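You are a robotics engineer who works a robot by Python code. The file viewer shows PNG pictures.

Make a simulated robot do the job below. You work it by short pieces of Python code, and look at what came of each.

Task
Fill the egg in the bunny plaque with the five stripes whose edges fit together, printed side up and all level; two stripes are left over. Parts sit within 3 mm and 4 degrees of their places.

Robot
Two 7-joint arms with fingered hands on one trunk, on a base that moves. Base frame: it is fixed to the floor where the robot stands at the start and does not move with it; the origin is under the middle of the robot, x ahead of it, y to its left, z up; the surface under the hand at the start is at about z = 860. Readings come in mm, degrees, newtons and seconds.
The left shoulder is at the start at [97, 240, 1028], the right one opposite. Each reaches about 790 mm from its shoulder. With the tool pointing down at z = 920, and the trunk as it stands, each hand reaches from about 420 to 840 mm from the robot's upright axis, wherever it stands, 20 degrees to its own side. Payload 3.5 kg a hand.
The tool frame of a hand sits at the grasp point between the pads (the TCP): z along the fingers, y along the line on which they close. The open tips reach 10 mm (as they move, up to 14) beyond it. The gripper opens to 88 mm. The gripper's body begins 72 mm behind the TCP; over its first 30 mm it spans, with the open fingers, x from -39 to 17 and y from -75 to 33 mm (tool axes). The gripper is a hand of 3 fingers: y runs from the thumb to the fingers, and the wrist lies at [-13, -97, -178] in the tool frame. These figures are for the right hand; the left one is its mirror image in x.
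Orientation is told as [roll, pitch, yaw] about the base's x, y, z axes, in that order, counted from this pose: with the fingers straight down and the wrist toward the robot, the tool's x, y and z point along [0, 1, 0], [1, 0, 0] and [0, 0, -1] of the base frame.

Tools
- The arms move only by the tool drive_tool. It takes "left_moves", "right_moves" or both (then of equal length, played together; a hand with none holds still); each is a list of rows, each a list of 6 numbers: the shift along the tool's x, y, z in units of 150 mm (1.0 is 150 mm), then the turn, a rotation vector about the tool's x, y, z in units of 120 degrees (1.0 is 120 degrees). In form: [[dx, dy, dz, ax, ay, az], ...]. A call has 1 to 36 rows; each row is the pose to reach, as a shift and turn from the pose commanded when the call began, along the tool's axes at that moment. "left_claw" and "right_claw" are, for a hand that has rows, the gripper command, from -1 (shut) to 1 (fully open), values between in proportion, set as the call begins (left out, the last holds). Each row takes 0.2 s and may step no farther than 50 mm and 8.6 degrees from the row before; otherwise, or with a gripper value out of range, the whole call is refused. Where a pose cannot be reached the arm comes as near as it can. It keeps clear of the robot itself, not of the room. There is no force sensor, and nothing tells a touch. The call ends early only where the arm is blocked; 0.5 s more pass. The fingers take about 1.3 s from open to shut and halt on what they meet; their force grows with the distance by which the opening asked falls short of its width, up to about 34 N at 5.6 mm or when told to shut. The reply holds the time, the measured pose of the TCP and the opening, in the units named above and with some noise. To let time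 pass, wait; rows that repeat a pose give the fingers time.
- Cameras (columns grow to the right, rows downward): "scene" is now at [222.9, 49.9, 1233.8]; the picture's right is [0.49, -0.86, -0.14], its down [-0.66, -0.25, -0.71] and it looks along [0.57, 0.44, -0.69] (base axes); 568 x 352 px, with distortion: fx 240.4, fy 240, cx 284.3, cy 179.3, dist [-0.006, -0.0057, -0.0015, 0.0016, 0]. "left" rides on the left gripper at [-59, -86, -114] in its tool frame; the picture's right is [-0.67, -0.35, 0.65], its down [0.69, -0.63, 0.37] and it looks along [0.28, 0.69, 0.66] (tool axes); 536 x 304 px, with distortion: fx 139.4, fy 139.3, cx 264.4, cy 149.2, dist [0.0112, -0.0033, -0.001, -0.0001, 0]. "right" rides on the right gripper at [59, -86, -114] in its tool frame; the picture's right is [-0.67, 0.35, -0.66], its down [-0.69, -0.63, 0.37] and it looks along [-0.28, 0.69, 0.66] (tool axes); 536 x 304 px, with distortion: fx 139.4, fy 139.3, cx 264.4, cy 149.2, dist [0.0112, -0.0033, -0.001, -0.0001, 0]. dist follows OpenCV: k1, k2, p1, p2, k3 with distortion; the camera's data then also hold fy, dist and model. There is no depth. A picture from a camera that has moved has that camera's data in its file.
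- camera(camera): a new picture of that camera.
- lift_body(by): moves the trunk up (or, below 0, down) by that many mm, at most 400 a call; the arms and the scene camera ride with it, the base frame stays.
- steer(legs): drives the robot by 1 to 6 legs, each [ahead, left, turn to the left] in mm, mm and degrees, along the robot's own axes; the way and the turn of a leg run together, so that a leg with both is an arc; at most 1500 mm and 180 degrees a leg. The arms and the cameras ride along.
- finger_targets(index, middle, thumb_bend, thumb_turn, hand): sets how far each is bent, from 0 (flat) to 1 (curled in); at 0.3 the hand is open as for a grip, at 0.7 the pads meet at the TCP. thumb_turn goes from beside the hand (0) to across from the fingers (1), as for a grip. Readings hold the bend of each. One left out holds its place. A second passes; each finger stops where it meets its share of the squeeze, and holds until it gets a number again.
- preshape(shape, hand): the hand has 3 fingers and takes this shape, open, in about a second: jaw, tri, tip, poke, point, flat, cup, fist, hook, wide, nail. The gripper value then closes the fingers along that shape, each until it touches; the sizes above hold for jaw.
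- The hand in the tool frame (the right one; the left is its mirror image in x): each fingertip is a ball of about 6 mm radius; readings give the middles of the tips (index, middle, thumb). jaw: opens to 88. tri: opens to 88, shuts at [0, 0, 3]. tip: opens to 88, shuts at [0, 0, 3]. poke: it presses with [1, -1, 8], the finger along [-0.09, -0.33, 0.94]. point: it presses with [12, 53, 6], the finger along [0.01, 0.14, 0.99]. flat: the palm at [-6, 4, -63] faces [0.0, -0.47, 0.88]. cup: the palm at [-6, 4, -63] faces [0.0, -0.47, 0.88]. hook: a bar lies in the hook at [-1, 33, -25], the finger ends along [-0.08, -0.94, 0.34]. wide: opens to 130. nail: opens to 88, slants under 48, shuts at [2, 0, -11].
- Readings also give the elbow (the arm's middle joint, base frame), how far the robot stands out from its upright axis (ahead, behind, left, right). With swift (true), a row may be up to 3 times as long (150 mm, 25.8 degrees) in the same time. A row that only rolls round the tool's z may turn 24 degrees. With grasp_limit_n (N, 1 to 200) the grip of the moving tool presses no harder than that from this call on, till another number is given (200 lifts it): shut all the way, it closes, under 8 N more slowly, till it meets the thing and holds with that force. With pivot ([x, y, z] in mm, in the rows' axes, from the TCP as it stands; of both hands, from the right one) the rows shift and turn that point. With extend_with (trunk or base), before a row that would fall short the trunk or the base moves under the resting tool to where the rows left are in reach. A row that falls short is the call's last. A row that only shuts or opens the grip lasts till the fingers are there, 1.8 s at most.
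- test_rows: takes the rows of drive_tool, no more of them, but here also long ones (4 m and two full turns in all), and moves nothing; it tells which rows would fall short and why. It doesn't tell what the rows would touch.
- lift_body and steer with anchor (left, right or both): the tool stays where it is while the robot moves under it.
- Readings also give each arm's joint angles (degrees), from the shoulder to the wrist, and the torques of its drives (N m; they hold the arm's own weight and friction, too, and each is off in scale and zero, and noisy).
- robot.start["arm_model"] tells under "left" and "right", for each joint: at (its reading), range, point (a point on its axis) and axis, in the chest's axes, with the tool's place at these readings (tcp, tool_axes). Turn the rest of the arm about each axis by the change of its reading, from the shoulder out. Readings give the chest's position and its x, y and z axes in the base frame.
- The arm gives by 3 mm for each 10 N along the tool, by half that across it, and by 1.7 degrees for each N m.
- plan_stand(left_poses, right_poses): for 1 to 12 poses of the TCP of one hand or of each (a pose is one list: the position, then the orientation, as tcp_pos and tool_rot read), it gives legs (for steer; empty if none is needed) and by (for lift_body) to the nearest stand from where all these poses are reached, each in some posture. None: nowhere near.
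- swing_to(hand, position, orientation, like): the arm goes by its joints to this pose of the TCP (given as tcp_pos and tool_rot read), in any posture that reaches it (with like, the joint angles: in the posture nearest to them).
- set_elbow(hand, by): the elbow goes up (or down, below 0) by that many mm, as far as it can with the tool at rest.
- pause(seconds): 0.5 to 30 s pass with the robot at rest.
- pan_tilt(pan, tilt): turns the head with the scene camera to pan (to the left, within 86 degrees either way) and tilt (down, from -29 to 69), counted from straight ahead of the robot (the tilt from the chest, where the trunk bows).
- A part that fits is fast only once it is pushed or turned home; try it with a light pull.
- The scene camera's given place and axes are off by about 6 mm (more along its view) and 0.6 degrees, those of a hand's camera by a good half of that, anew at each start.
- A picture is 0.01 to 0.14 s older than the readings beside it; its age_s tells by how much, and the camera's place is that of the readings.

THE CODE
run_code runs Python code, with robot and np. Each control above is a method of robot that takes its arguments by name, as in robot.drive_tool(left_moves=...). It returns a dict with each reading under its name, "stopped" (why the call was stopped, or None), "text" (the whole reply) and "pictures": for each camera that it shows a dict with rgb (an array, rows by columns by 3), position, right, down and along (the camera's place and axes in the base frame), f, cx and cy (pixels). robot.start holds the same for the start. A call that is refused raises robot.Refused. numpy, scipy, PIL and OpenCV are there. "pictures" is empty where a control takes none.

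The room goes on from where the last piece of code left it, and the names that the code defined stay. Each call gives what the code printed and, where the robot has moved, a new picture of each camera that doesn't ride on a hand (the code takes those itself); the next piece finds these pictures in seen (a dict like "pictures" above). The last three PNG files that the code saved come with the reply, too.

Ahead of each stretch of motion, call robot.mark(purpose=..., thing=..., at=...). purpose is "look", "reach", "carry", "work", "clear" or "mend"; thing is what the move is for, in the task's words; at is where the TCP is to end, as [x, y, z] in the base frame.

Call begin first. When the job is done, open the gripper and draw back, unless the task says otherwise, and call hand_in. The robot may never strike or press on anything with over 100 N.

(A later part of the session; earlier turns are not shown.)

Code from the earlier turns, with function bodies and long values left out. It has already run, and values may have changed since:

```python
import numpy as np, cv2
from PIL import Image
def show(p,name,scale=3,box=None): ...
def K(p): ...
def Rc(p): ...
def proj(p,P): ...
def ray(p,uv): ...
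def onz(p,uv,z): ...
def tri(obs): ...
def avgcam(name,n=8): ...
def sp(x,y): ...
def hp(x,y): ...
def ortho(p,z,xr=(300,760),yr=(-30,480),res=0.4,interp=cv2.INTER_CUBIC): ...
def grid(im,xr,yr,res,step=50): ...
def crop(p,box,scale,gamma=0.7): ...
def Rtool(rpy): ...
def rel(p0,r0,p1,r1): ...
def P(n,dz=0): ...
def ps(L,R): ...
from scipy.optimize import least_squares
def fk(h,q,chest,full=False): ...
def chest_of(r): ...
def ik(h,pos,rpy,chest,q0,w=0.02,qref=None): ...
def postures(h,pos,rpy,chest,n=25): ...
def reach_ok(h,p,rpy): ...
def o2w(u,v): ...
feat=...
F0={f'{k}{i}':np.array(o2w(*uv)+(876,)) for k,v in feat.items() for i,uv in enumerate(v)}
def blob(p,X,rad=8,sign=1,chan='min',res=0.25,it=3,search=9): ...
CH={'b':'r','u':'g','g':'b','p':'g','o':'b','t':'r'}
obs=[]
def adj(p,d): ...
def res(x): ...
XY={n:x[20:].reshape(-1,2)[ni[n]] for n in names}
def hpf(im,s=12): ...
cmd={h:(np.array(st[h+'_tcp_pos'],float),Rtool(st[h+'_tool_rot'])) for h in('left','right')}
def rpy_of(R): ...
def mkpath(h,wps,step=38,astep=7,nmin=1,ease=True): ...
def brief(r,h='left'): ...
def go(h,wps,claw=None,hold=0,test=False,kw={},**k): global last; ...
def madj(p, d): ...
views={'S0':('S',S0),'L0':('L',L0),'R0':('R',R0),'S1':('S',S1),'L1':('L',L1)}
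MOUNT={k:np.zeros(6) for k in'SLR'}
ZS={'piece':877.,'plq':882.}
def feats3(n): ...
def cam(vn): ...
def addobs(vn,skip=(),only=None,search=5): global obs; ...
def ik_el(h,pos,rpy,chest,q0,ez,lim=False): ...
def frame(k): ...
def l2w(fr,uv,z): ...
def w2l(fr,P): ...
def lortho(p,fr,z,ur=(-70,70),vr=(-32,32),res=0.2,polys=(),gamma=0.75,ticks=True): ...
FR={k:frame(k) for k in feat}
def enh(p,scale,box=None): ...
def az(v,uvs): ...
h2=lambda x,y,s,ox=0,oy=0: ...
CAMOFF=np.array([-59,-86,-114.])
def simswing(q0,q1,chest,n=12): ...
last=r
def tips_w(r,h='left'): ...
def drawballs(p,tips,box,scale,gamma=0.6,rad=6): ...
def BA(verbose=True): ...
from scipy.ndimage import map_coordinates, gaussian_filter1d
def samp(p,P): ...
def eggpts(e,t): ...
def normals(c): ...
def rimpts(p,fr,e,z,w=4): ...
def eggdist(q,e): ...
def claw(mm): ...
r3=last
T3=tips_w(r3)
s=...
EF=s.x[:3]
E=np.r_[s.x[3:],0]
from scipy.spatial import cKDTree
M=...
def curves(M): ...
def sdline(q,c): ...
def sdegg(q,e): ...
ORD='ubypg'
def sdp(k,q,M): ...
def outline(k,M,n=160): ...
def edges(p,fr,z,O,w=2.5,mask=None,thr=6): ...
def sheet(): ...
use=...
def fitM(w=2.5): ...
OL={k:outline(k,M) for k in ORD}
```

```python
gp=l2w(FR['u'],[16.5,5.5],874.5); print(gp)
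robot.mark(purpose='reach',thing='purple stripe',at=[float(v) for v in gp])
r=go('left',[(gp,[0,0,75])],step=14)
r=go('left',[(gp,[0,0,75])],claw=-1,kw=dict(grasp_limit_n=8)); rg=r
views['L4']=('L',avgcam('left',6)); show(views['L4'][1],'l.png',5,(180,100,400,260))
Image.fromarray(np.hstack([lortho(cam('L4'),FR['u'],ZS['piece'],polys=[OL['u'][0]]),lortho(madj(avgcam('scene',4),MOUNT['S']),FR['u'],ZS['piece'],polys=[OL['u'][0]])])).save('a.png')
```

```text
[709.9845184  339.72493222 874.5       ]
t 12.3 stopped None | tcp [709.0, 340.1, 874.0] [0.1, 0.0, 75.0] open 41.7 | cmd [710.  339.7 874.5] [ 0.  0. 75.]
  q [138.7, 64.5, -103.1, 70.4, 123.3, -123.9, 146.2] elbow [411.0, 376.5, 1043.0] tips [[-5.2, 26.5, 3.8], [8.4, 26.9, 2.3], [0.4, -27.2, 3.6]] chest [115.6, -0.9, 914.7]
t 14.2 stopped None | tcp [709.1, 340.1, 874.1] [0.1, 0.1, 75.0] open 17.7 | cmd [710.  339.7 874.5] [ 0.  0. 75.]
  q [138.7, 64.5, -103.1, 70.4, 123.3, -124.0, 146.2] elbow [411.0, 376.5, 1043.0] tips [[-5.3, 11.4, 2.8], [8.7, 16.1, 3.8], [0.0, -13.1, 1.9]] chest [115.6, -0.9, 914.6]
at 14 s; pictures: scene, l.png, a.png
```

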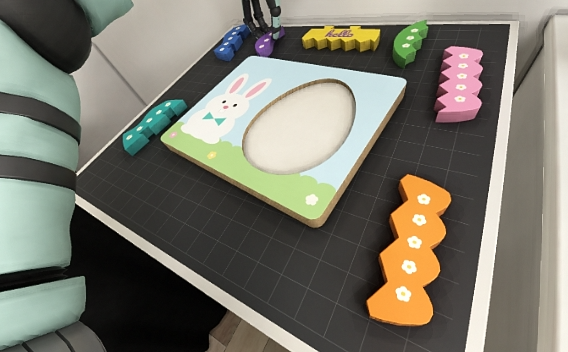

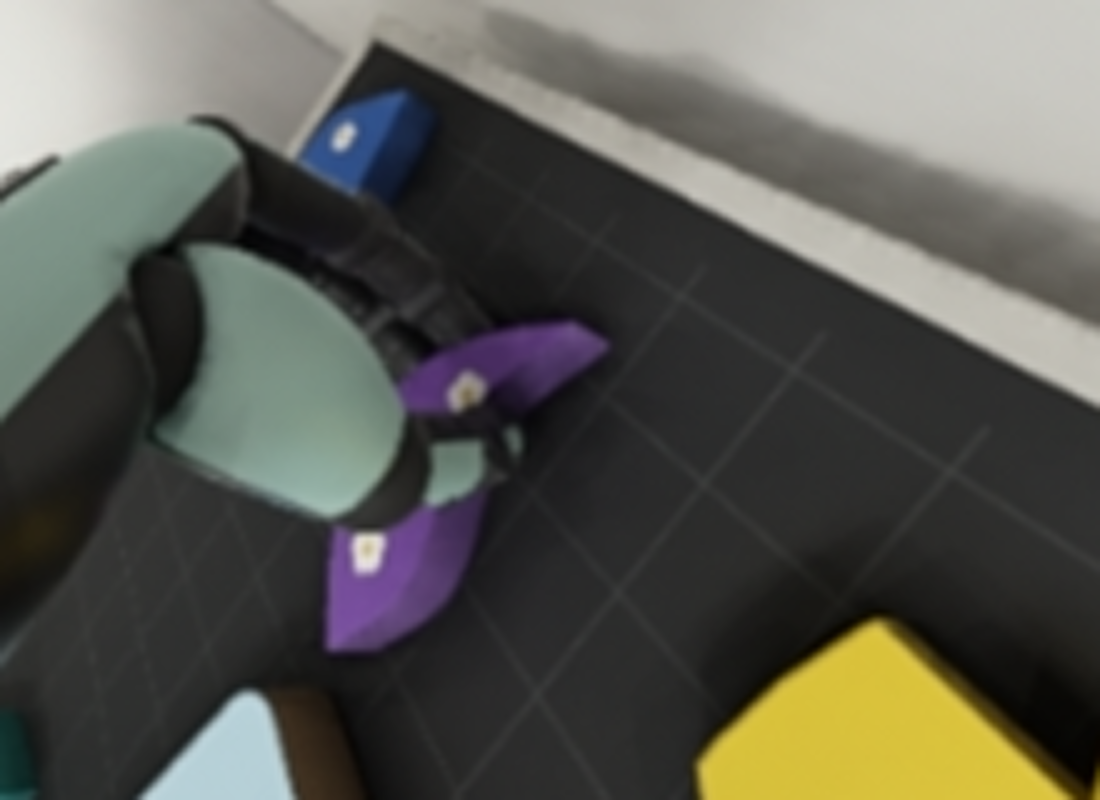

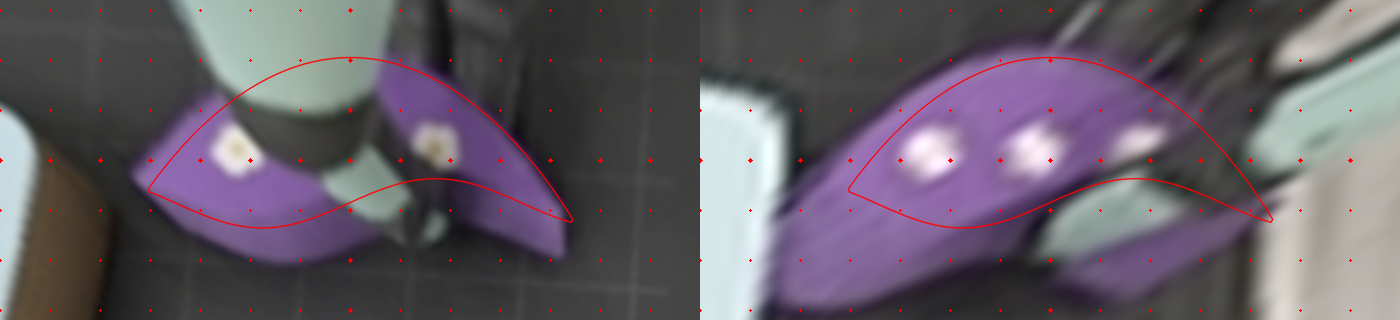

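```python
def T_of(pos,R): T=np.eye(4); T[:3,:3]=R; T[:3,3]=pos; return T
def T_tool(r): return T_of(np.array(r['left_tcp_pos']),Rtool(r['left_tool_rot']))
def T_fr(fr,z):
    a=np.radians(fr[2]); return T_of([fr[0],fr[1],z],np.array([[np.sin(a),-np.cos(a),0],[np.cos(a),np.sin(a),0],[0,0,1]]).T)
def T_egg(k,du=0,dv=0,da=0,z=None):
    c=l2w(EF,[du,M['f'+k]+dv],0); return T_fr([c[0],c[1],EF[2]+da],z)
ZFLOOR=ZS['plq']-6; ZSEAT=ZFLOOR+14
fr=FR['u'].copy(); fr[:2]=l2w(FR['u'],[-2.8,2.5],0)[:2]
HT=np.linalg.inv(T_tool(rg))@T_fr(fr,ZS['piece'])
def tool_for(Tp): T=Tp@np.linalg.inv(HT); return T[:3,3],T[:3,:3]
p1,R1_=tool_for(T_egg('u',0,-4,0,ZSEAT+13)); print(p1,rpy_of(R1_))
p0=cmd['left'][0]
w=[(p0+[0,0,22],cmd['left'][1],12),(p0+[-20,-20,45],[0,0,62]),(p1+[15,25,18],[0,0,-12]),(p1,R1_,20)]
if go('left',w,test=True):
    robot.mark(purpose='carry',thing='purple stripe to the top of the egg',at=[float(v) for v in p1])
    r=go('left',w)
    Lc=avgcam('left',8);Sc=avgcam('scene',8); show(Lc,'l.png',2.6); show(Sc,'a.png',4,(200,30,440,200))
```

```text
[561.35850892 150.14375229 900.16342538] [  0.1          0.1        -25.96076693]
20 every row is in reach
left fingertips at the last pose, as now bent (base frame): [[569.0, 141.0, 897.0], [579.0, 152.0, 897.0], [550.0, 156.0, 898.0]]
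t 18.6 stopped None | tcp [560.8, 151.2, 901.0] [0.2, -0.2, -26.0] open 0.0 | cmd [561.4 150.1 900.2] [  0.1   0.1 -26. ]
  q [128.7, 83.6, -70.0, 120.2, 116.4, -85.8, 69.5] elbow [349.5, 454.2, 1023.5] tips [[-4.4, 1.6, 3.2], [9.4, 3.4, 3.7], [0.8, -2.7, 2.4]] chest [115.2, -0.8, 914.7]
at 28 s; pictures: scene, l.png, a.png
```

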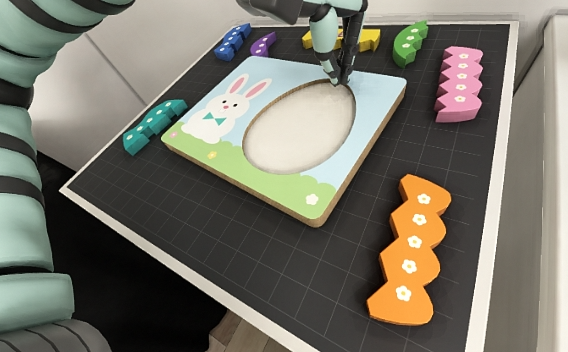

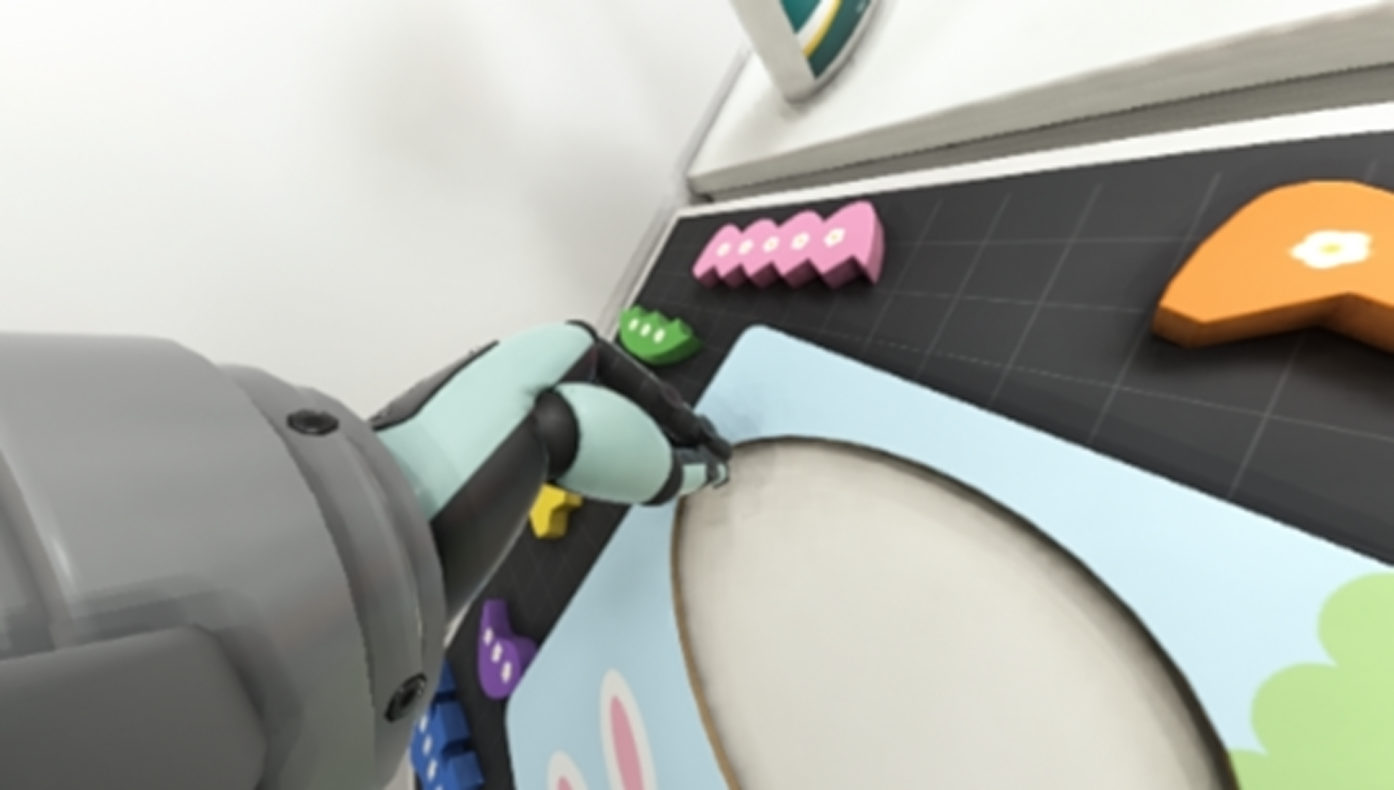

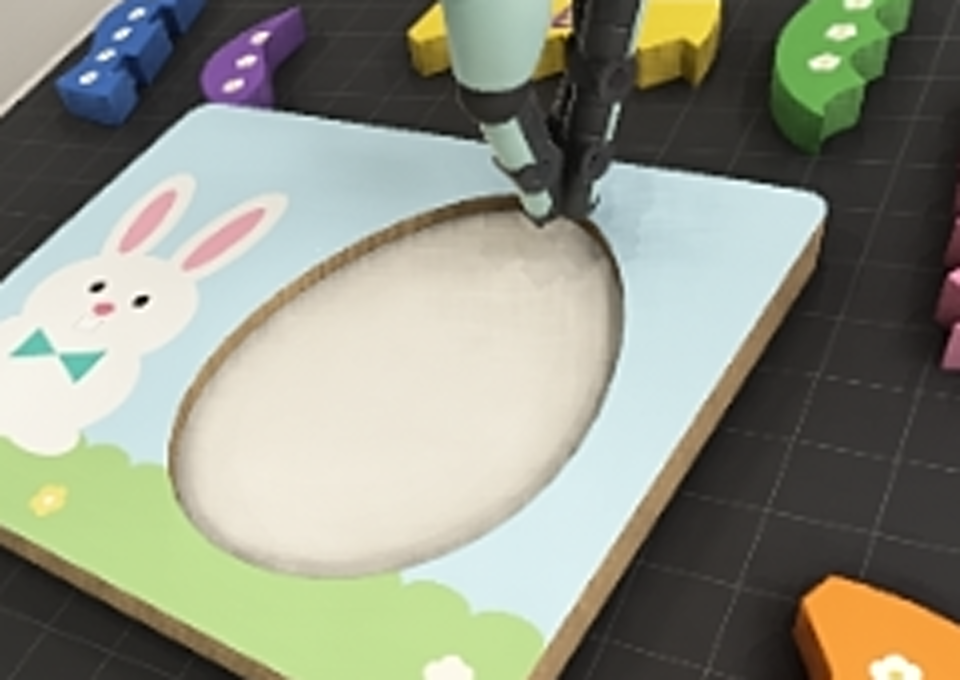

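```python
views['L5']=('L',Lc);views['S5']=('S',Sc); r5=last
addobs('L5',only=('p0','p1','p2','p3','p4','g0','g1','g2','o0'));addobs('S5',skip=('u*',));del views['L4'];BA()
Image.fromarray(np.vstack([np.hstack([lortho(cam(v),FR['u'],ZS['piece'],(-80,60),(-40,40),polys=[OL['u'][0]]) for v in('L5','S5')])])).save('a.png')
T5=tips_w(r5)
Image.fromarray(np.hstack([drawballs(cam('S5'),T5,(305,35,375,105),10),drawballs(cam('L5'),T5,(235,130,305,200),10)])).save('b.png')
```

```text
{'S': array([ 0.1 , -1.93,  4.49,  0.26, -0.15, -0.18]), 'L': array([-2.26, -1.6 ,  1.74, -0.1 , -0.12,  0.21]), 'R': array([ 0.95, -0.62,  3.8 ,  0.08, -0.02,  0.39])} {'piece': np.float64(874.1529117402232), 'plq': np.float64(879.24229064152)}
sd [0.56 0.56 0.86 0.09 0.08 0.1 ] 0.9
S0 32 rms 0.08 vd [-0.4   0.44 -0.22  0.   -0.02  0.02] []
L0 32 rms 0.08 vd [ 0.17  0.14 -0.13 -0.02 -0.02 -0.05] []
R0 29 rms 0.09 vd [ 0.02 -0.02  0.05  0.01 -0.    0.04] []
S1 32 rms 0.07 vd [ 1.24 -1.27  1.82  0.09  0.01 -0.06] []
L1 18 rms 0.08 vd [-0.5  -0.66  0.29 -0.03  0.    0.03] []
L2 15 rms 0.05 vd [ 0.18  0.09  0.19  0.01 -0.05 -0.  ] []
S2 32 rms 0.08 vd [-0.12  0.17 -0.18 -0.03  0.01  0.01] []
L3 7 rms 0.07 vd [-0.13  0.06  0.12  0.03  0.03  0.04] []
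S3 32 rms 0.07 vd [-0.03 -0.02 -0.11  0.   -0.01 -0.  ] []
L5 8 rms 0.07 vd [ 0.   -0.13 -0.8  -0.03  0.04  0.01] []
S5 29 rms 0.07 vd [-0.25  0.12 -0.28 -0.02 -0.01  0.01] []
{'b': array([699. , 428.4, 100.3]), 'u': array([694.4, 333.7,  92.7]), 'g': array([697.1,  95.9, -94.1]), 'p': array([615.8,  25.4,  93.6]), 'o': array([403. ,  32.9,  91.2]), 't': array([458.3, 426.2,  80.9])}
at 28 s; pictures: a.png, b.png
```

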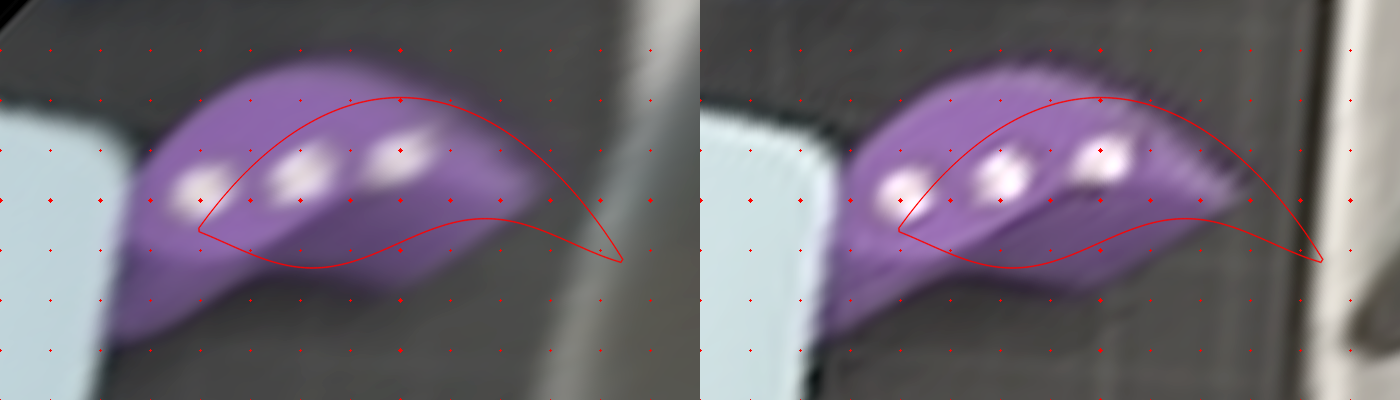

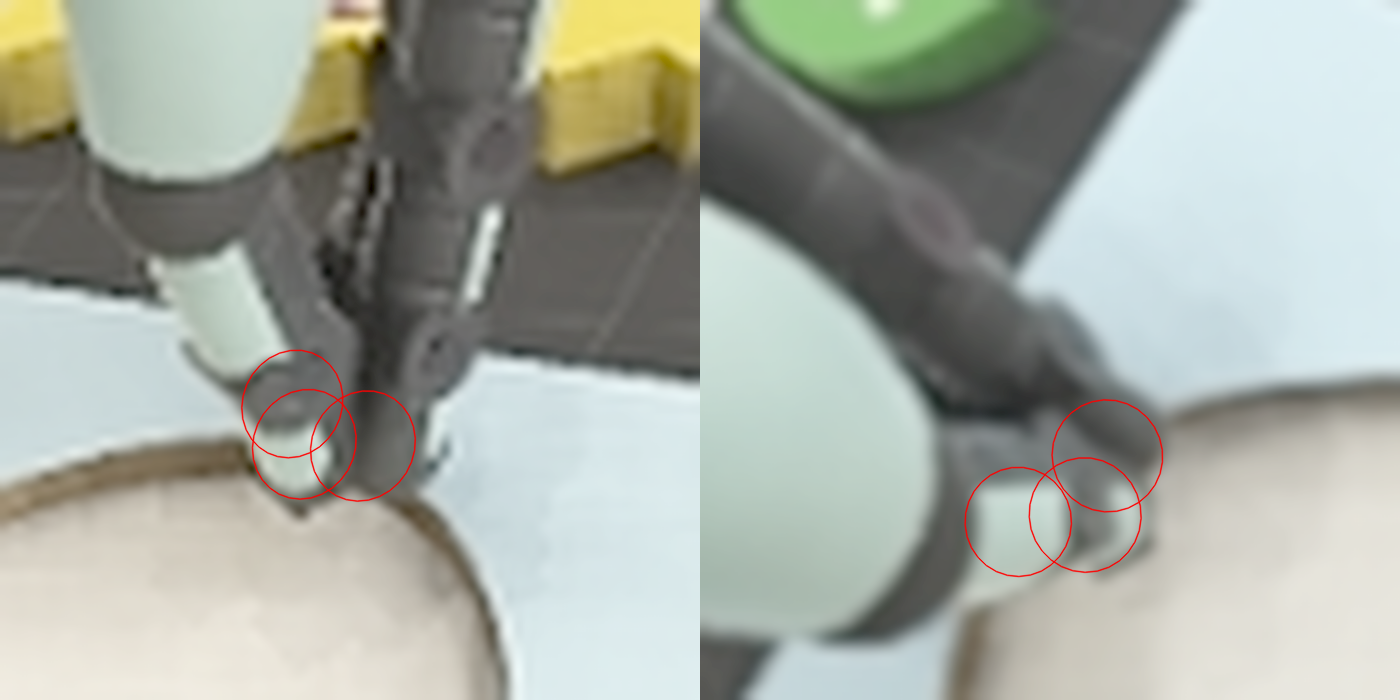

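```python
def flowerfit(k,vs,fr0,z,idx=None,search=5):
    n=len(feat[k]); U=(np.arange(n)-(n-1)/2)*20; P=[];Q=[]
    for p in vs:
        for i in (range(n) if idx is None else idx):
            b=blob(p,l2w(fr0,[U[i],0],z),chan=CH[k],search=search)
            if b is not None and np.isfinite(b).all(): P.append(b[:2]);Q.append([U[i],0])
    P=np.array(P);Q=np.array(Q)
    s=least_squares(lambda x:(l2w(x,Q,0)[:,:2]-P).ravel(),fr0,loss='soft_l1',f_scale=.3); return s.x,s.fun.reshape(-1,2)
def fitegg(p,w=2.5,sel=None):
    Pw=rimpts(p,EF,E,ZS['plq'],w)
    if sel is not None: Pw=Pw[sel(w2l(EF,Pw))]
    s=least_squares(lambda x:eggdist(w2l(x,Pw),E),EF,loss='cauchy',f_scale=.25,diff_step=1e-4); return s.x
print(fitegg(cam('S3')),fitegg(cam('S5')),fitegg(cam('L5')))
EF=fitegg(cam('S3')); ZFLOOR=ZS['plq']-6; ZSEAT=ZFLOOR+14
f0=np.r_[l2w(FR['u'],[-19.7,5],0)[:2],FR['u'][2]+9.5]
FU,e=flowerfit('u',[cam('S5'),cam('L5')],f0,ZS['piece']); print(FU,e.round(1))
def contacts(k,c,ang,xs=(-5.3,8.6,0.2),rb=4.5):
    # closing direction = up turned ccw by ang; returns y of ball centres, and angle of each contact normal off the closing line
    a=np.radians(ang); ty=np.array([-np.sin(a),np.cos(a)]); tx=np.array([-ty[1],ty[0]]); out=[]
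    for x,sg in zip(xs,(1,1,-1)):
        ys=np.arange(75,0,-0.1)*sg; q=np.array(c)+x*tx+ys[:,None]*ty
        d,j=cKDTree(OL[k][0]).query(q); i=np.argmax(d<rb)
        n=(q[i]-OL[k][0][j[i]]); n=OL[k][1][j[i]] if d[i]>0 else n
        out.append((ys[i],np.degrees(np.arctan2(n@tx,n@ty*sg))))
    return np.array(out)
best=[]
for flip in(0,180):
    for u in np.arange(-20,1,1.):
        for ang in np.arange(0,36,2.):
            o=contacts('u',[u,3],ang+flip); best.append((flip,u,ang,(o[0,1]+o[1,1])/2,o[2,1],o[0,0],o[1,0],o[2,0]))
best=np.array(best)
for flip in(0,180):
    b=best[best[:,0]==flip]; print(b[np.argsort(np.hypot(b[:,3],b[:,4]))[:6]].round(1))
    b=b[np.abs(b[:,3]+b[:,4])<3]; print('no wedge:',b[:,1:5].round(1).tolist())
```

```text
[504.91521058 176.8902887   -8.26676845] [504.94076738 176.91033888  -8.26804448] [504.46191039 177.10082761  -8.30567346]
[674.74073505 337.61148523 102.80976429] [[-0.3  0.2]
 [-0.2  0.2]
 [-0.5  0.2]
 [ 0.3 -0.2]
 [ 0.3 -0.1]
 [ 0.3 -0.3]]
[[  0.   -7.   24.   -0.    0.   20.2  20.  -17.7]
 [  0.   -8.   24.    1.    0.3  19.9  19.5 -18.1]
 [  0.   -6.   24.   -1.3   0.   20.4  20.6 -17.3]
 [  0.   -6.   22.   -0.4  -2.   20.5  20.4 -17.3]
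 [  0.   -8.   26.   -0.1   2.   19.8  19.7 -18.1]
 [  0.   -7.   22.    0.7  -2.   20.2  19.9 -17.7]]
no wedge: [[-10.0, 0.0, 16.9, -14.8], [-10.0, 8.0, 12.6, -10.3], [-10.0, 10.0, 11.6, -9.6], [-9.0, 0.0, 16.0, -15.1], [-9.0, 2.0, 14.9, -14.8], [-9.0, 4.0, 13.4, -12.8], [-9.0, 6.0, 12.2, -12.3], [-9.0, 8.0, 11.6, -11.6], [-9.0, 10.0, 10.6, -9.6], [-9.0, 12.0, 9.6, -8.8], [-9.0, 14.0, 7.6, -6.8], [-9.0, 16.0, 6.7, -5.7], [-9.0, 18.0, 6.0, -4.6], [-9.0, 20.0, 5.0, -2.6], [-9.0, 22.0, 3.5, -0.6], [-9.0, 24.0, 1.9, 0.8], [-8.0, 0.0, 14.6, -16.8], [-8.0, 2.0, 14.0, -16.3], [-8.0, 6.0, 10.9, -13.6], [-8.0, 8.0, 10.2, -11.6], [-8.0, 10.0, 9.6, -10.8], [-8.0, 12.0, 8.3, -9.7], [-8.0, 14.0, 6.6, -7.7], [-8.0, 16.0, 5.6, -6.6], [-8.0, 18.0, 4.7, -4.6], [-8.0, 20.0, 4.0, -3.2], [-8.0, 22.0, 2.6, -1.2], [-8.0, 24.0, 1.0, 0.3], [-8.0, 26.0, -0.1, 2.0], [-7.0, 16.0, 4.6, -6.6], [-7.0, 18.0, 3.6, -5.2], [-7.0, 20.0, 2.4, -3.7], [-7.0, 22.0, 0.7, -2.0], [-7.0, 24.0, -0.0, 0.0], [-7.0, 26.0, -1.0, 2.0], [-7.0, 28.0, -2.1, 3.9], [-6.0, 20.0, 1.0, -4.0], [-6.0, 22.0, -0.4, -2.0], [-6.0, 24.0, -1.3, 0.0], [-6.0, 26.0, -2.0, 1.9], [-6.0, 28.0, -3.0, 4.0], [-6.0, 30.0, -4.1, 6.1], [-6.0, 32.0, -5.3, 8.2], [-5.0, 24.0, -2.4, -0.0], [-5.0, 26.0, -3.3, 2.0], [-5.0, 28.0, -4.0, 4.1], [-5.0, 30.0, -5.0, 6.2], [-5.0, 32.0, -6.5, 8.6], [-5.0, 34.0, -8.1, 10.6], [-4.0, 26.0, -4.4, 2.2], [-4.0, 28.0, -5.3, 4.2], [-4.0, 30.0, -6.0, 6.6], [-4.0, 32.0, -7.4, 9.2], [-4.0, 34.0, -9.0, 11.2], [-3.0, 26.0, -5.4, 2.6], [-3.0, 28.0, -6.4, 4.6], [-3.0, 30.0, -7.3, 7.2], [-3.0, 32.0, -8.6, 9.2], [-3.0, 34.0, -10.0, 11.9], [-2.0, 28.0, -7.4, 5.2], [-2.0, 30.0, -8.4, 7.2], [-2.0, 32.0, -9.3, 9.9], [-2.0, 34.0, -11.3, 12.9], [-1.0, 28.0, -8.4, 5.9], [-1.0, 30.0, -9.4, 7.9], [-1.0, 32.0, -10.4, 10.9], [-1.0, 34.0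, -12.1, 14.0], [0.0, 28.0, -9.8, 6.9], [0.0, 30.0, -10.4, 10.0], [0.0, 32.0, -11.4, 12.0], [0.0, 34.0, -12.8, 14.0]]
[[180.   -7.   20.    0.4  -0.4  17.9  17.2 -20.6]
 [180.   -6.   20.    0.4   1.   17.6  16.9 -21. ]
 [180.   -8.   20.    0.8  -1.1  18.3  17.6 -20.2]
 [180.   -8.   22.   -1.6  -0.5  18.1  17.9 -20.2]
 [180.   -7.   22.   -1.6   0.9  17.7  17.5 -20.6]
 [180.   -6.   22.   -1.1   1.6  17.4  17.2 -21. ]]
no wedge: [[-11.0, 4.0, 11.4, -13.6], [-10.0, 0.0, 14.1, -15.4], [-10.0, 2.0, 13.4, -13.4], [-10.0, 4.0, 11.6, -12.6], [-10.0, 6.0, 9.6, -11.6], [-10.0, 8.0, 8.7, -11.0], [-10.0, 10.0, 7.7, -10.4], [-10.0, 12.0, 6.7, -8.4], [-10.0, 14.0, 4.6, -7.1], [-9.0, 2.0, 13.6, -11.9], [-9.0, 4.0, 12.6, -11.4], [-9.0, 6.0, 11.7, -10.6], [-9.0, 8.0, 9.7, -9.6], [-9.0, 10.0, 8.6, -9.0], [-9.0, 12.0, 7.4, -7.0], [-9.0, 14.0, 5.3, -6.4], [-9.0, 16.0, 3.3, -5.1], [-9.0, 18.0, 1.8, -4.5], [-8.0, 8.0, 10.6, -8.6], [-8.0, 10.0, 9.3, -6.6], [-8.0, 12.0, 7.3, -5.6], [-8.0, 14.0, 6.1, -5.0], [-8.0, 16.0, 3.8, -4.4], [-8.0, 18.0, 2.5, -3.1], [-8.0, 20.0, 0.8, -1.1], [-8.0, 22.0, -1.6, -0.5], [-7.0, 14.0, 6.5, -3.6], [-7.0, 16.0, 4.2, -3.0], [-7.0, 18.0, 2.8, -2.4], [-7.0, 20.0, 0.4, -0.4], [-7.0, 22.0, -1.6, 0.9], [-7.0, 24.0, -3.6, 1.5], [-6.0, 16.0, 4.4, -1.6], [-6.0, 18.0, 1.8, -1.0], [-6.0, 20.0, 0.4, 1.0], [-6.0, 22.0, -1.1, 1.6], [-6.0, 24.0, -3.8, 2.9], [-6.0, 26.0, -6.1, 3.5], [-5.0, 20.0, 0.2, 2.4], [-5.0, 22.0, -2.1, 3.0], [-5.0, 24.0, -4.1, 3.6], [-5.0, 26.0, -6.9, 4.9], [-4.0, 22.0, -2.9, 4.4], [-4.0, 24.0, -4.9, 5.0], [-4.0, 26.0, -7.4, 5.6], [-4.0, 28.0, -9.2, 6.9], [-3.0, 22.0, -2.5, 5.4], [-3.0, 24.0, -5.2, 6.4], [-3.0, 26.0, -8.1, 7.0], [-2.0, 22.0, -4.1, 6.6], [-2.0, 24.0, -6.0, 7.4], [-2.0, 26.0, -9.0, 8.4], [-2.0, 28.0, -11.5, 9.0], [-1.0, 24.0, -7.5, 8.6],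 [-1.0, 26.0, -10.0, 9.4], [-1.0, 28.0, -13.1, 10.4], [0.0, 24.0, -8.0, 10.1], [0.0, 26.0, -11.1, 10.6], [0.0, 28.0, -14.3, 11.4]]
at 28 s; pictures: none, as the robot has not moved
```

```python
def wrap(a): return (a+180)%360-180
def chain(poses,q0,chest,ez=None):
    q=np.array(q0,float)
    for p,y in poses:
        q,e,a=ik('left',np.array(p,float),[0,0,y],chest,q,w=0.01); P,R,pts=fk('left',q,chest,True)
        print(np.round(p),y,q.round(),round(e,1),round(a,1),'elb',pts[3].round(),'cam',(P+R@CAMOFF).round())
def trows(poses,h='left'):
    p0,R0_=cmd[h]; rows=[]; prev=np.zeros(3); yaw0=rpy_of(R0_)[2]
    for p,y in poses:
        rows.append([float(v) for v in list(R0_.T@(np.array(p,float)-p0)/150)+[0,0,-(y-yaw0)/120]])
    print(robot.test_rows(**{h+'_moves':rows})['text'].split('\nleft fingertips')[0])
gp=l2w(FU,[-7,3],873.); pl=l2w(EF,[-7,3+M['fu']],889.)
ch1=chest_of(last); q=last['left_joint angles']
for yg,yp in((126.8,15.7),(-57.2,-168.3)):
    poses=[((cmd['left'][0]+gp)/2+[0,0,40],(yg-26)/2),(gp+[0,0,30],yg),(gp,yg),(gp+[0,0,35],yg),((gp+pl)/2+[0,0,40],(yg+yp)/2),(pl+[0,0,20],yp),(pl,yp)]
    chain(poses,q,ch1); trows(poses)
```

```text
[614. 245. 927.] 50.4 [ 157.   73. -107.  102.  129. -121.  144.] 0.0 0.0 elb [ 357.  397. 1096.] cam [ 605.  141. 1041.]
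[667. 339. 903.] 126.8 [ 156.   52. -144.   58.  161. -123.  169.] 17.2 14.4 elb [ 406.  312. 1098.] cam [ 755.  303. 1020.]
[667. 339. 873.] 126.8 [ 153.   52. -144.   59.  161. -121.  169.] 16.2 13.2 elb [ 414.  314. 1087.] cam [759. 305. 990.]
[667. 339. 908.] 126.8 [ 156.   52. -144.   58.  161. -124.  169.] 17.4 14.6 elb [ 405.  312. 1100.] cam [ 755.  302. 1025.]
[618. 257. 921.] 71.25 [ 167.   62. -128.   94.  140. -117.  156.] 0.0 0.0 elb [ 355.  350. 1134.] cam [ 647.  156. 1035.]
[570. 175. 909.] 15.7 [ 162.   77. -109.  119.  117.  -95.  116.] 0.0 0.0 elb [ 334.  412. 1103.] cam [ 503.   95. 1023.]
[570. 175. 889.] 15.7 [ 160.   77. -110.  121.  114.  -93.  118.] 0.0 0.0 elb [ 339.  413. 1097.] cam [ 503.   95. 1003.]
left hand would fall short: row 2, 3, 4, 5 (row 2: joint 5, 7 at its end (1 is at the shoulder); short by 24.0 mm and 17.0 degrees; another posture of the arm reaches the last pose; with extend_with the robot looks for a place from which the rows are in reach)
[614. 245. 927.] -41.6 [119.  89. -63.  98. 134. -86.  25.] 0.0 0.0 elb [ 332.  474. 1002.] cam [ 511.  258. 1041.]
[667. 339. 903.] -57.2 [ 111.   83.  -59.   68.  149. -100.  -10.] 0.0 0.0 elb [359. 462. 978.] cam [ 571.  379. 1017.]
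[667. 339. 873.] -57.2 [107.  84. -59.  72. 147. -94. -13.] 0.0 0.0 elb [354. 469. 967.] cam [571. 379. 987.]
[667. 339. 908.] -57.2 [ 112.   82.  -59.   68.  149. -100.   -9.] 0.0 0.0 elb [360. 461. 980.] cam [ 571.  379. 1022.]
[618. 257. 921.] -112.75 [ 101.   67.  -31.   76.  161. -133.  -17.] 15.1 12.8 elb [407. 424. 932.] cam [ 568.  344. 1017.]
[570. 175. 909.] -168.3 [ 127.   71.  -74.   98.  161. -117.  -66.] 35.7 28.6 elb [ 401.  407. 1013.] cam [ 574.  250. 1004.]
[570. 175. 889.] -168.3 [ 125.   70.  -74.   98.  161. -117.  -67.] 32.8 26.3 elb [ 405.  407. 1005.] cam [579. 250. 987.]
left hand would fall short: row 5, 6, 7 (row 5: joint 5 at its end (1 is at the shoulder); short by 41.0 mm and 23.0 degrees; another posture of the arm reaches the last pose; with extend_with the robot looks for a place from which the rows are in reach)
at 31 s; pictures: scene
```

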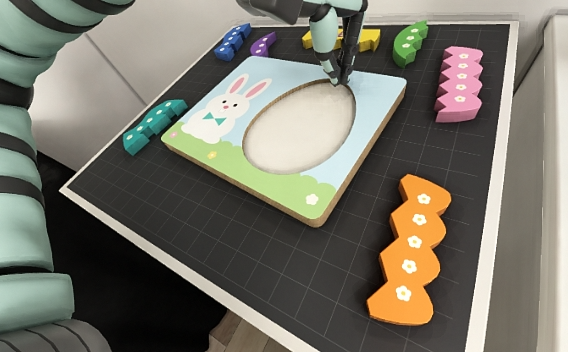

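```python
Ls=[az('S1',[h2(130,722-704,2),h2(215,825-704,2),h2(290,912-704,2)]),
az('L0',[h2(130,213,4,160,170),h2(380,218,4,160,170)]),az('L1',[h2(850-720,212,4,160,170),h2(1020-720,188,4,160,170)]),
az('L2',[h2(10,221,2.6),h2(420,372,2.6)]),az('L3',[h2(300,17,2.6),h2(500,172,2.6),h2(670,303,2.6)])]
A=np.array([[-np.sin(a),np.cos(a)] for c,a in Ls]); b=np.array([A[i]@Ls[i][0] for i in range(len(Ls))])
c=np.linalg.lstsq(A,b,rcond=None)[0]; print('corner',c,A@c-b)
print('table edge',onz(cam('L3'),[h2(702,291,2.6),h2(1390,690,2.6)],859))
for ang in(4,6,8,10):
    yg=FU[2]+ang; yp=EF[2]+ang; gp=l2w(FU,[-8.7,3],873.)
    poses=[((cmd['left'][0]+gp)/2+[0,0,40],(yg-26)/2),(gp+[0,0,30],yg),(gp,yg),(gp+[0,0,25],yg),((gp+pl)/2+[0,0,40],(yg+yp)/2),(pl+[0,0,20],yp),(pl,yp)]
    print(ang,yg); trows(poses)
chain(poses[:3],q,ch1)
```

```text
S1 [67.84 67.88 67.75]
L0 [61.22 61.24]
L1 [65.37 65.43]
L2 [74.9  75.16]
L3 [86.09 86.2  86.3 ]
corner [ 816.77158258 1286.77670021] [ 1.72320058 -1.4185724  -2.1289991   4.19062995 -2.470359  ]
table edge [[783.25305897 485.52144659 859.        ]
 [768.41057015 196.63842505 859.        ]]
4 106.80976428566089
every row is in reach
6 108.80976428566089
every row is in reach
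8 110.80976428566089
every row is in reach
10 112.80976428566089
every row is in reach
[613. 244. 927.] 43.404882142830445 [ 152.   76. -101.  104.  126. -120.  138.] 0.0 0.0 elb [ 356.  411. 1082.] cam [ 592.  142. 1041.]
[666. 339. 903.] 112.80976428566089 [ 157.   51. -144.   61.  161. -126.  169.] 3.7 3.2 elb [ 404.  306. 1104.] cam [ 749.  282. 1018.]
[666. 339. 873.] 112.80976428566089 [ 154.   51. -144.   61.  161. -123.  169.] 3.3 2.3 elb [ 413.  305. 1092.] cam [755. 283. 987.]
at 35 s; pictures: scene
```

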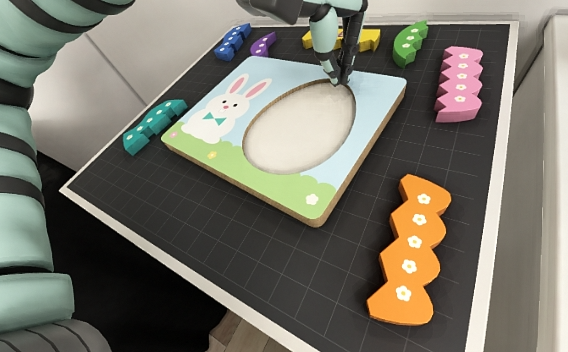

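```python
yg=FU[2]+8; gp=l2w(FU,[-8.7,3],873.)
robot.mark(purpose='mend',thing='purple stripe, slipped from the grip: take it again',at=[float(v) for v in gp])
p0=cmd['left'][0]
w=[(p0+[12,25,22],[0,0,-8]),(gp+[-22,-35,50],[0,0,85]),(gp+[0,0,24],[0,0,yg],20)]
if go('left',w,test=True):
    r=go('left',w,claw=claw(54))
    Lc=madj(avgcam('left',6),MOUNT['L']);Sc=madj(avgcam('scene',4),MOUNT['S']); show(Lc,'l.png',2.6)
    Image.fromarray(np.hstack([lortho(p,FU,ZS['piece'],polys=[OL['u'][0]]) for p in(Lc,Sc)])).save('a.png')
    print(w2l(FU,tips_w(r)).round(1))
```

```text
24 every row is in reach
left fingertips at the last pose, as now bent (base frame): [[670.0, 342.0, 894.0], [655.0, 338.0, 894.0], [666.0, 335.0, 895.0]]
t 41.6 stopped None | tcp [665.0, 338.9, 896.8] [-0.2, -0.2, 110.6] open 54.1 | cmd [665.6 338.6 897. ] [  0.    0.  110.8]
  q [155.8, 52.0, -140.1, 61.6, 161.5, -130.4, 174.1] elbow [401.3, 311.9, 1102.9] tips [[-5.3, 32.8, 2.5], [8.9, 32.8, 3.7], [0.1, -34.3, 2.4]] chest [115.6, -1.0, 914.7]
[[ -8.4  36.6]
 [-22.5  34.7]
 [ -4.7 -30.6]]
at 42 s; pictures: scene, l.png, a.png
```

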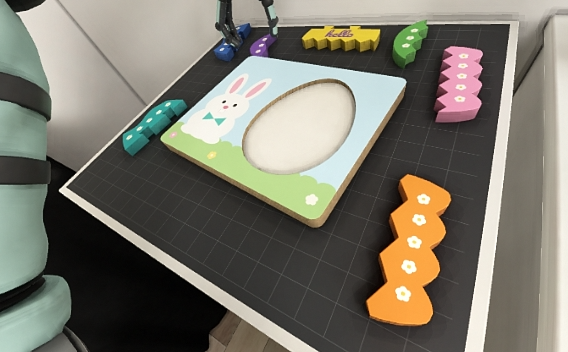

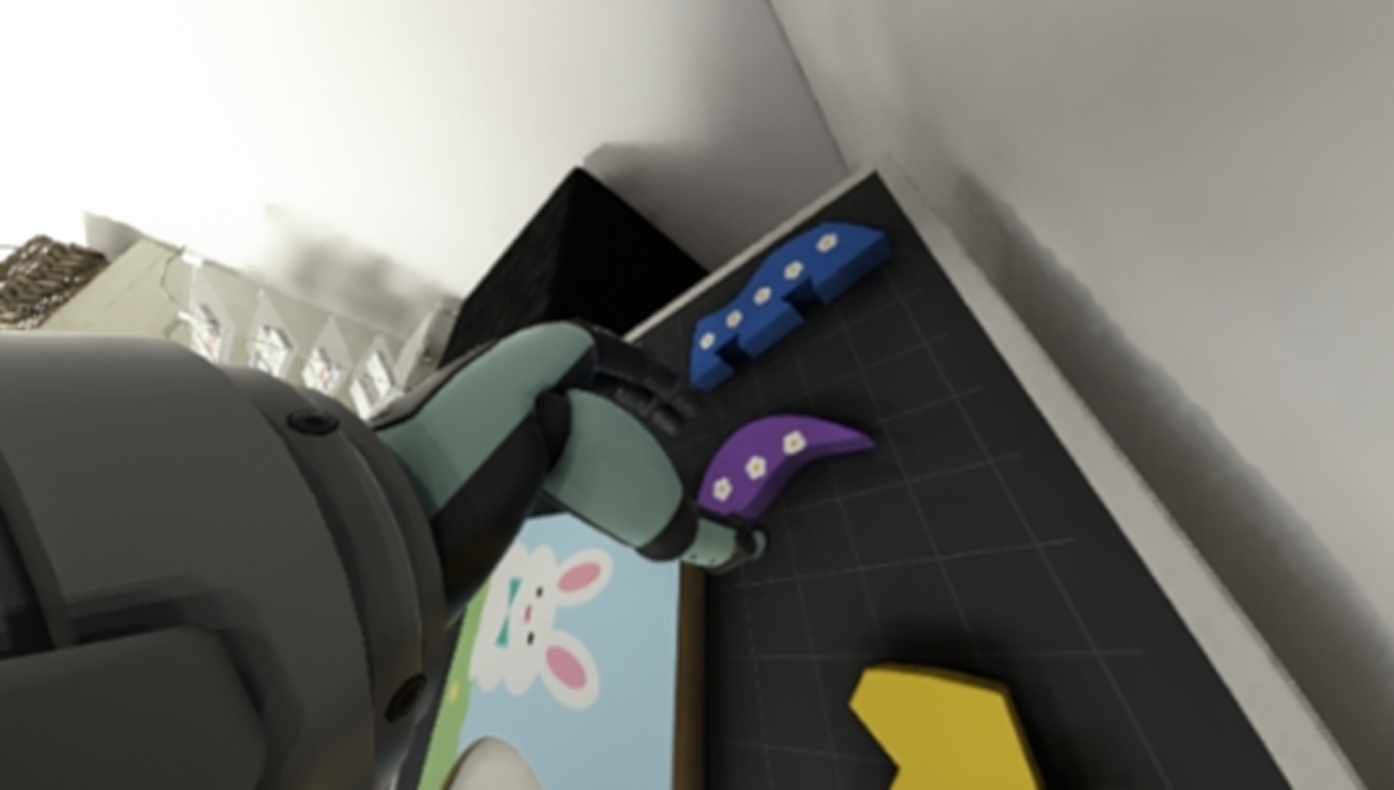

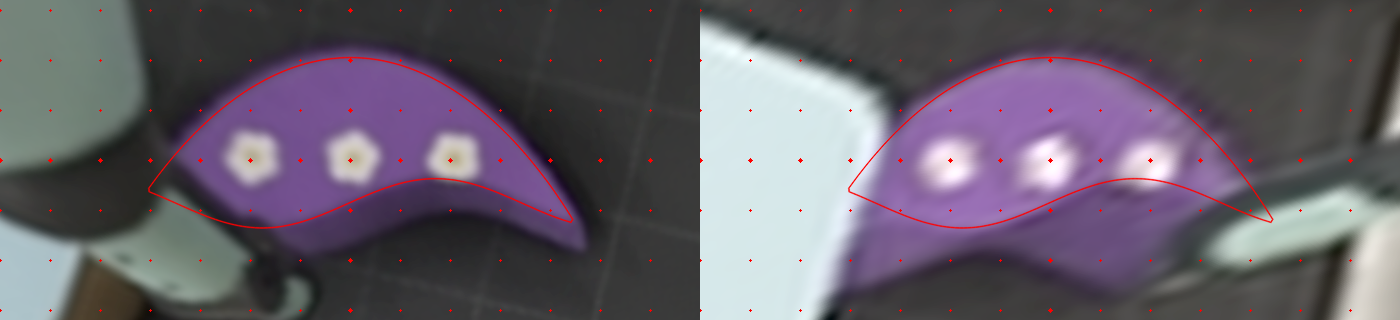

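```python
views['L6']=('L',avgcam('left',8)); views['S6']=('S',avgcam('scene',6))
# keep the old purple observations under other names, purple has moved
for i in range(3):
    XY[f'v{i}']=XY[f'u{i}'].copy(); F0[f'v{i}']=F0[f'u{i}']; XY[f'u{i}']=l2w(FU,[20-20*i,0],0)[:2]
feat['v']=feat['u']; CH['v']='g'
obs=[(v,'v'+n[1:] if n[0]=='u' and n in F0 else n,uv) for v,n,uv in obs]
addobs('L6',only=('u0','u1','u2','b0','b1','b2','b3','b4','eyeL','eyeR','nose'));addobs('S6',skip=('b*','v*'));addobs('S5',skip=('v*',))
addobs('L5',only=('p0','p1','p2','p3','p4','g0','g1','g2','o0','u0','u1','u2'))
BA()
```

```text
{'S': array([-0.31, -2.03,  4.79,  0.25, -0.15, -0.18]), 'L': array([-2.38, -1.33,  2.15, -0.12, -0.12,  0.2 ]), 'R': array([ 0.53, -0.93,  3.84,  0.08, -0.03,  0.39])} {'piece': np.float64(874.0869255768746), 'plq': np.float64(879.1916331257537)}
sd [0.55 0.49 0.76 0.08 0.07 0.09] 0.84
S0 32 rms 0.08 vd [-0.36  0.46 -0.11  0.   -0.02  0.02] []
L0 32 rms 0.08 vd [ 0.14  0.16 -0.2  -0.01 -0.02 -0.04] []
R0 29 rms 0.1 vd [ 0.01 -0.02  0.05  0.01 -0.    0.04] []
S1 32 rms 0.07 vd [ 1.28 -1.3   1.87  0.1   0.02 -0.06] []
L1 18 rms 0.09 vd [-0.57 -0.66  0.17 -0.02  0.01  0.03] []
L2 15 rms 0.05 vd [ 0.16 -0.    0.09  0.01 -0.03  0.  ] []
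S2 32 rms 0.08 vd [-0.07  0.14 -0.13 -0.03  0.01  0.  ] []
L3 7 rms 0.07 vd [-0.11 -0.14  0.06  0.01  0.05  0.04] []
S3 32 rms 0.07 vd [ 0.02 -0.04 -0.06  0.   -0.   -0.  ] []
L5 11 rms 0.1 vd [-0.08 -0.05 -0.71 -0.04  0.03 -0.04] []
S5 32 rms 0.07 vd [-0.21  0.09 -0.24 -0.02 -0.01  0.01] []
L6 11 rms 0.06 vd [ 0.07  0.41  0.32  0.02 -0.02  0.02] []
S6 27 rms 0.05 vd [-0.22  0.08 -0.25 -0.01 -0.01  0.01] []
{'b': array([699. , 428.7, 100.3]), 'u': array([674.9, 337.8, 102.7]), 'g': array([697.1,  96.3, -94.1]), 'p': array([615.8,  25.9,  93.6]), 'o': array([403.1,  33.4,  91.2]), 't': array([458.4, 426.6,  80.9]), 'v': array([694.4, 334. ,  92.7])}
at 42 s; pictures: none, as the robot has not moved
```

```python
def snap(n=6):
    return madj(avgcam('left',n),MOUNT['L']),madj(avgcam('scene',max(2,n-2)),MOUNT['S'])
gp=l2w(FR['u'],[-8.5,3],873.); yg=FR['u'][2]+8
r=go('left',[(gp,[0,0,yg])],step=12)
r=go('left',[(gp,[0,0,yg])],claw=-1,kw=dict(grasp_limit_n=5)); rg=r
La,Sa=snap(4)
robot.mark(purpose='carry',thing='purple stripe to the top of the egg',at=[570,170,890])
r=go('left',[(gp+[0,0,24],[0,0,yg])],step=8,ease=False)
Lb,Sb=snap(4)
Image.fromarray(np.vstack([np.hstack([lortho(p,FR['u'],z,polys=[OL['u'][0]]) for p in ps_]) for ps_,z in(((La,Sa),ZS['piece']),((Lb,Sb),ZS['piece']+24))])).save('a.png')
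show(Lb,'l.png',5,(180,100,400,260))
```

```text
t 42.6 stopped None | tcp [665.4, 338.8, 871.4] [-0.2, -0.2, 110.6] open 54.1 | cmd [666.  338.9 873. ] [  0.    0.  110.7]
  q [154.1, 52.7, -139.8, 64.5, 158.4, -126.3, 174.2] elbow [405.9, 318.3, 1094.2] tips [[-5.3, 32.8, 2.5], [8.9, 32.8, 3.7], [0.1, -34.3, 2.4]] chest [115.7, -1.0, 914.6]
t 44.3 stopped None | tcp [665.6, 338.6, 871.3] [-0.2, -0.2, 110.6] open 26.6 | cmd [666.  338.9 873. ] [  0.    0.  110.7]
  q [154.0, 52.7, -139.8, 64.4, 158.4, -126.2, 174.1] elbow [403.4, 316.4, 1091.4] tips [[-5.3, 18.7, 3.2], [8.5, 14.7, 3.2], [-0.7, -21.8, 2.3]] chest [115.7, -1.0, 914.6]
t 45.4 stopped None | tcp [666.6, 338.9, 897.0] [-0.2, -0.2, 110.6] open 26.0 | cmd [666.  338.9 897. ] [  0.    0.  110.7]
  q [155.7, 51.5, -140.6, 61.0, 161.8, -130.2, 173.5] elbow [403.3, 310.0, 1101.5] tips [[-5.8, 17.2, 2.6], [10.2, 15.1, 3.1], [-0.7, -21.8, 2.3]] chest [115.6, -1.1, 914.7]
at 45 s; pictures: scene, a.png, l.png
```

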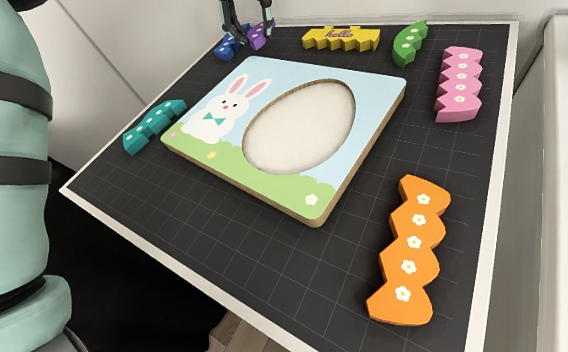

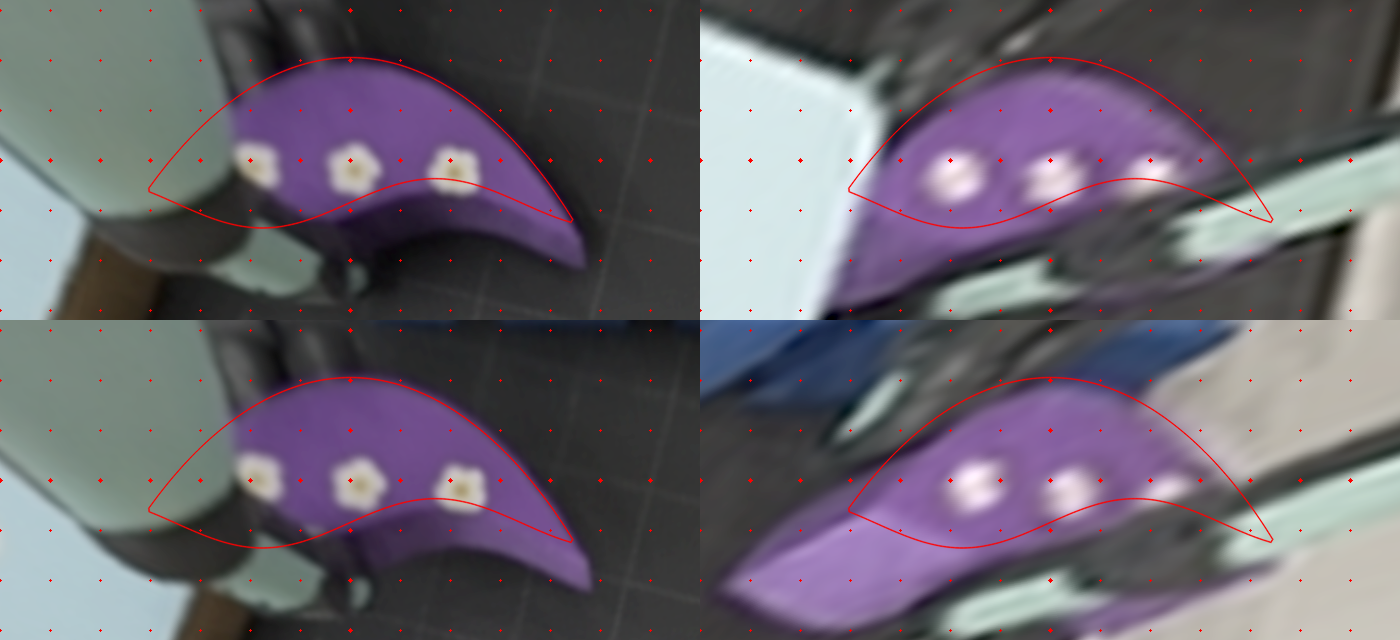

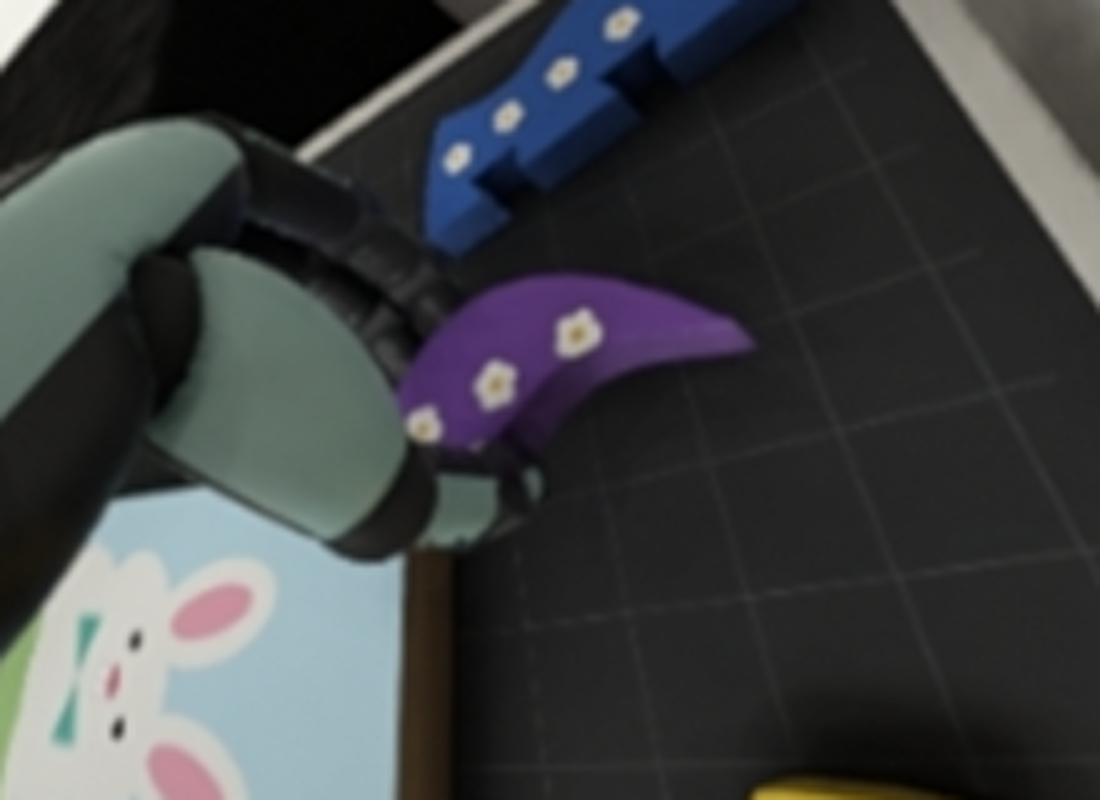

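```python
zt=ZS['piece']+(last['left_tcp_pos'][2]-rg['left_tcp_pos'][2])
fr,e=flowerfit('u',[Lb],np.r_[l2w(FR['u'],[2,-1],0)[:2],FR['u'][2]-2],zt,idx=(1,2)); print(fr,e)
HT=np.linalg.inv(T_tool(last))@T_fr(fr,zt)
p1,R1_=tool_for(T_egg('u',0,-2,0,ZSEAT+12)); print(p1,rpy_of(R1_))
p0=cmd['left'][0]
w=[(p0+[-12,-18,14],[0,0,100],20),(p1+[14,30,14],[0,0,18]),(p1,R1_,20)]
if go('left',w,test=True):
    r=go('left',w)
    Lc,Sc=snap(8); show(Lc,'l.png',2.6); show(Sc,'a.png',4,(200,30,440,200))
```

```text
[678.00902423 336.658539    99.89129403] [[ 0.13382583  0.02136515]
 [-0.13382583 -0.02136515]]
[569.25241612 178.51097767 896.45536506] [-0.2        -0.2         2.44193753]
19 every row is in reach
left fingertips at the last pose, as now bent (base frame): [[586.0, 173.0, 894.0], [584.0, 189.0, 894.0], [547.0, 178.0, 894.0]]
t 49.5 stopped None | tcp [569.3, 178.1, 895.6] [0.0, 0.0, 2.4] open 26.0 | cmd [569.3 178.5 896.5] [-0.2 -0.2  2.4]
  q [144.2, 82.9, -88.8, 122.1, 113.4, -95.7, 102.8] elbow [341.0, 443.9, 1055.3] tips [[-5.8, 17.2, 2.6], [10.2, 15.1, 3.1], [-0.7, -21.8, 2.3]] chest [115.4, -1.0, 914.2]
at 50 s; pictures: scene, l.png, a.png
```

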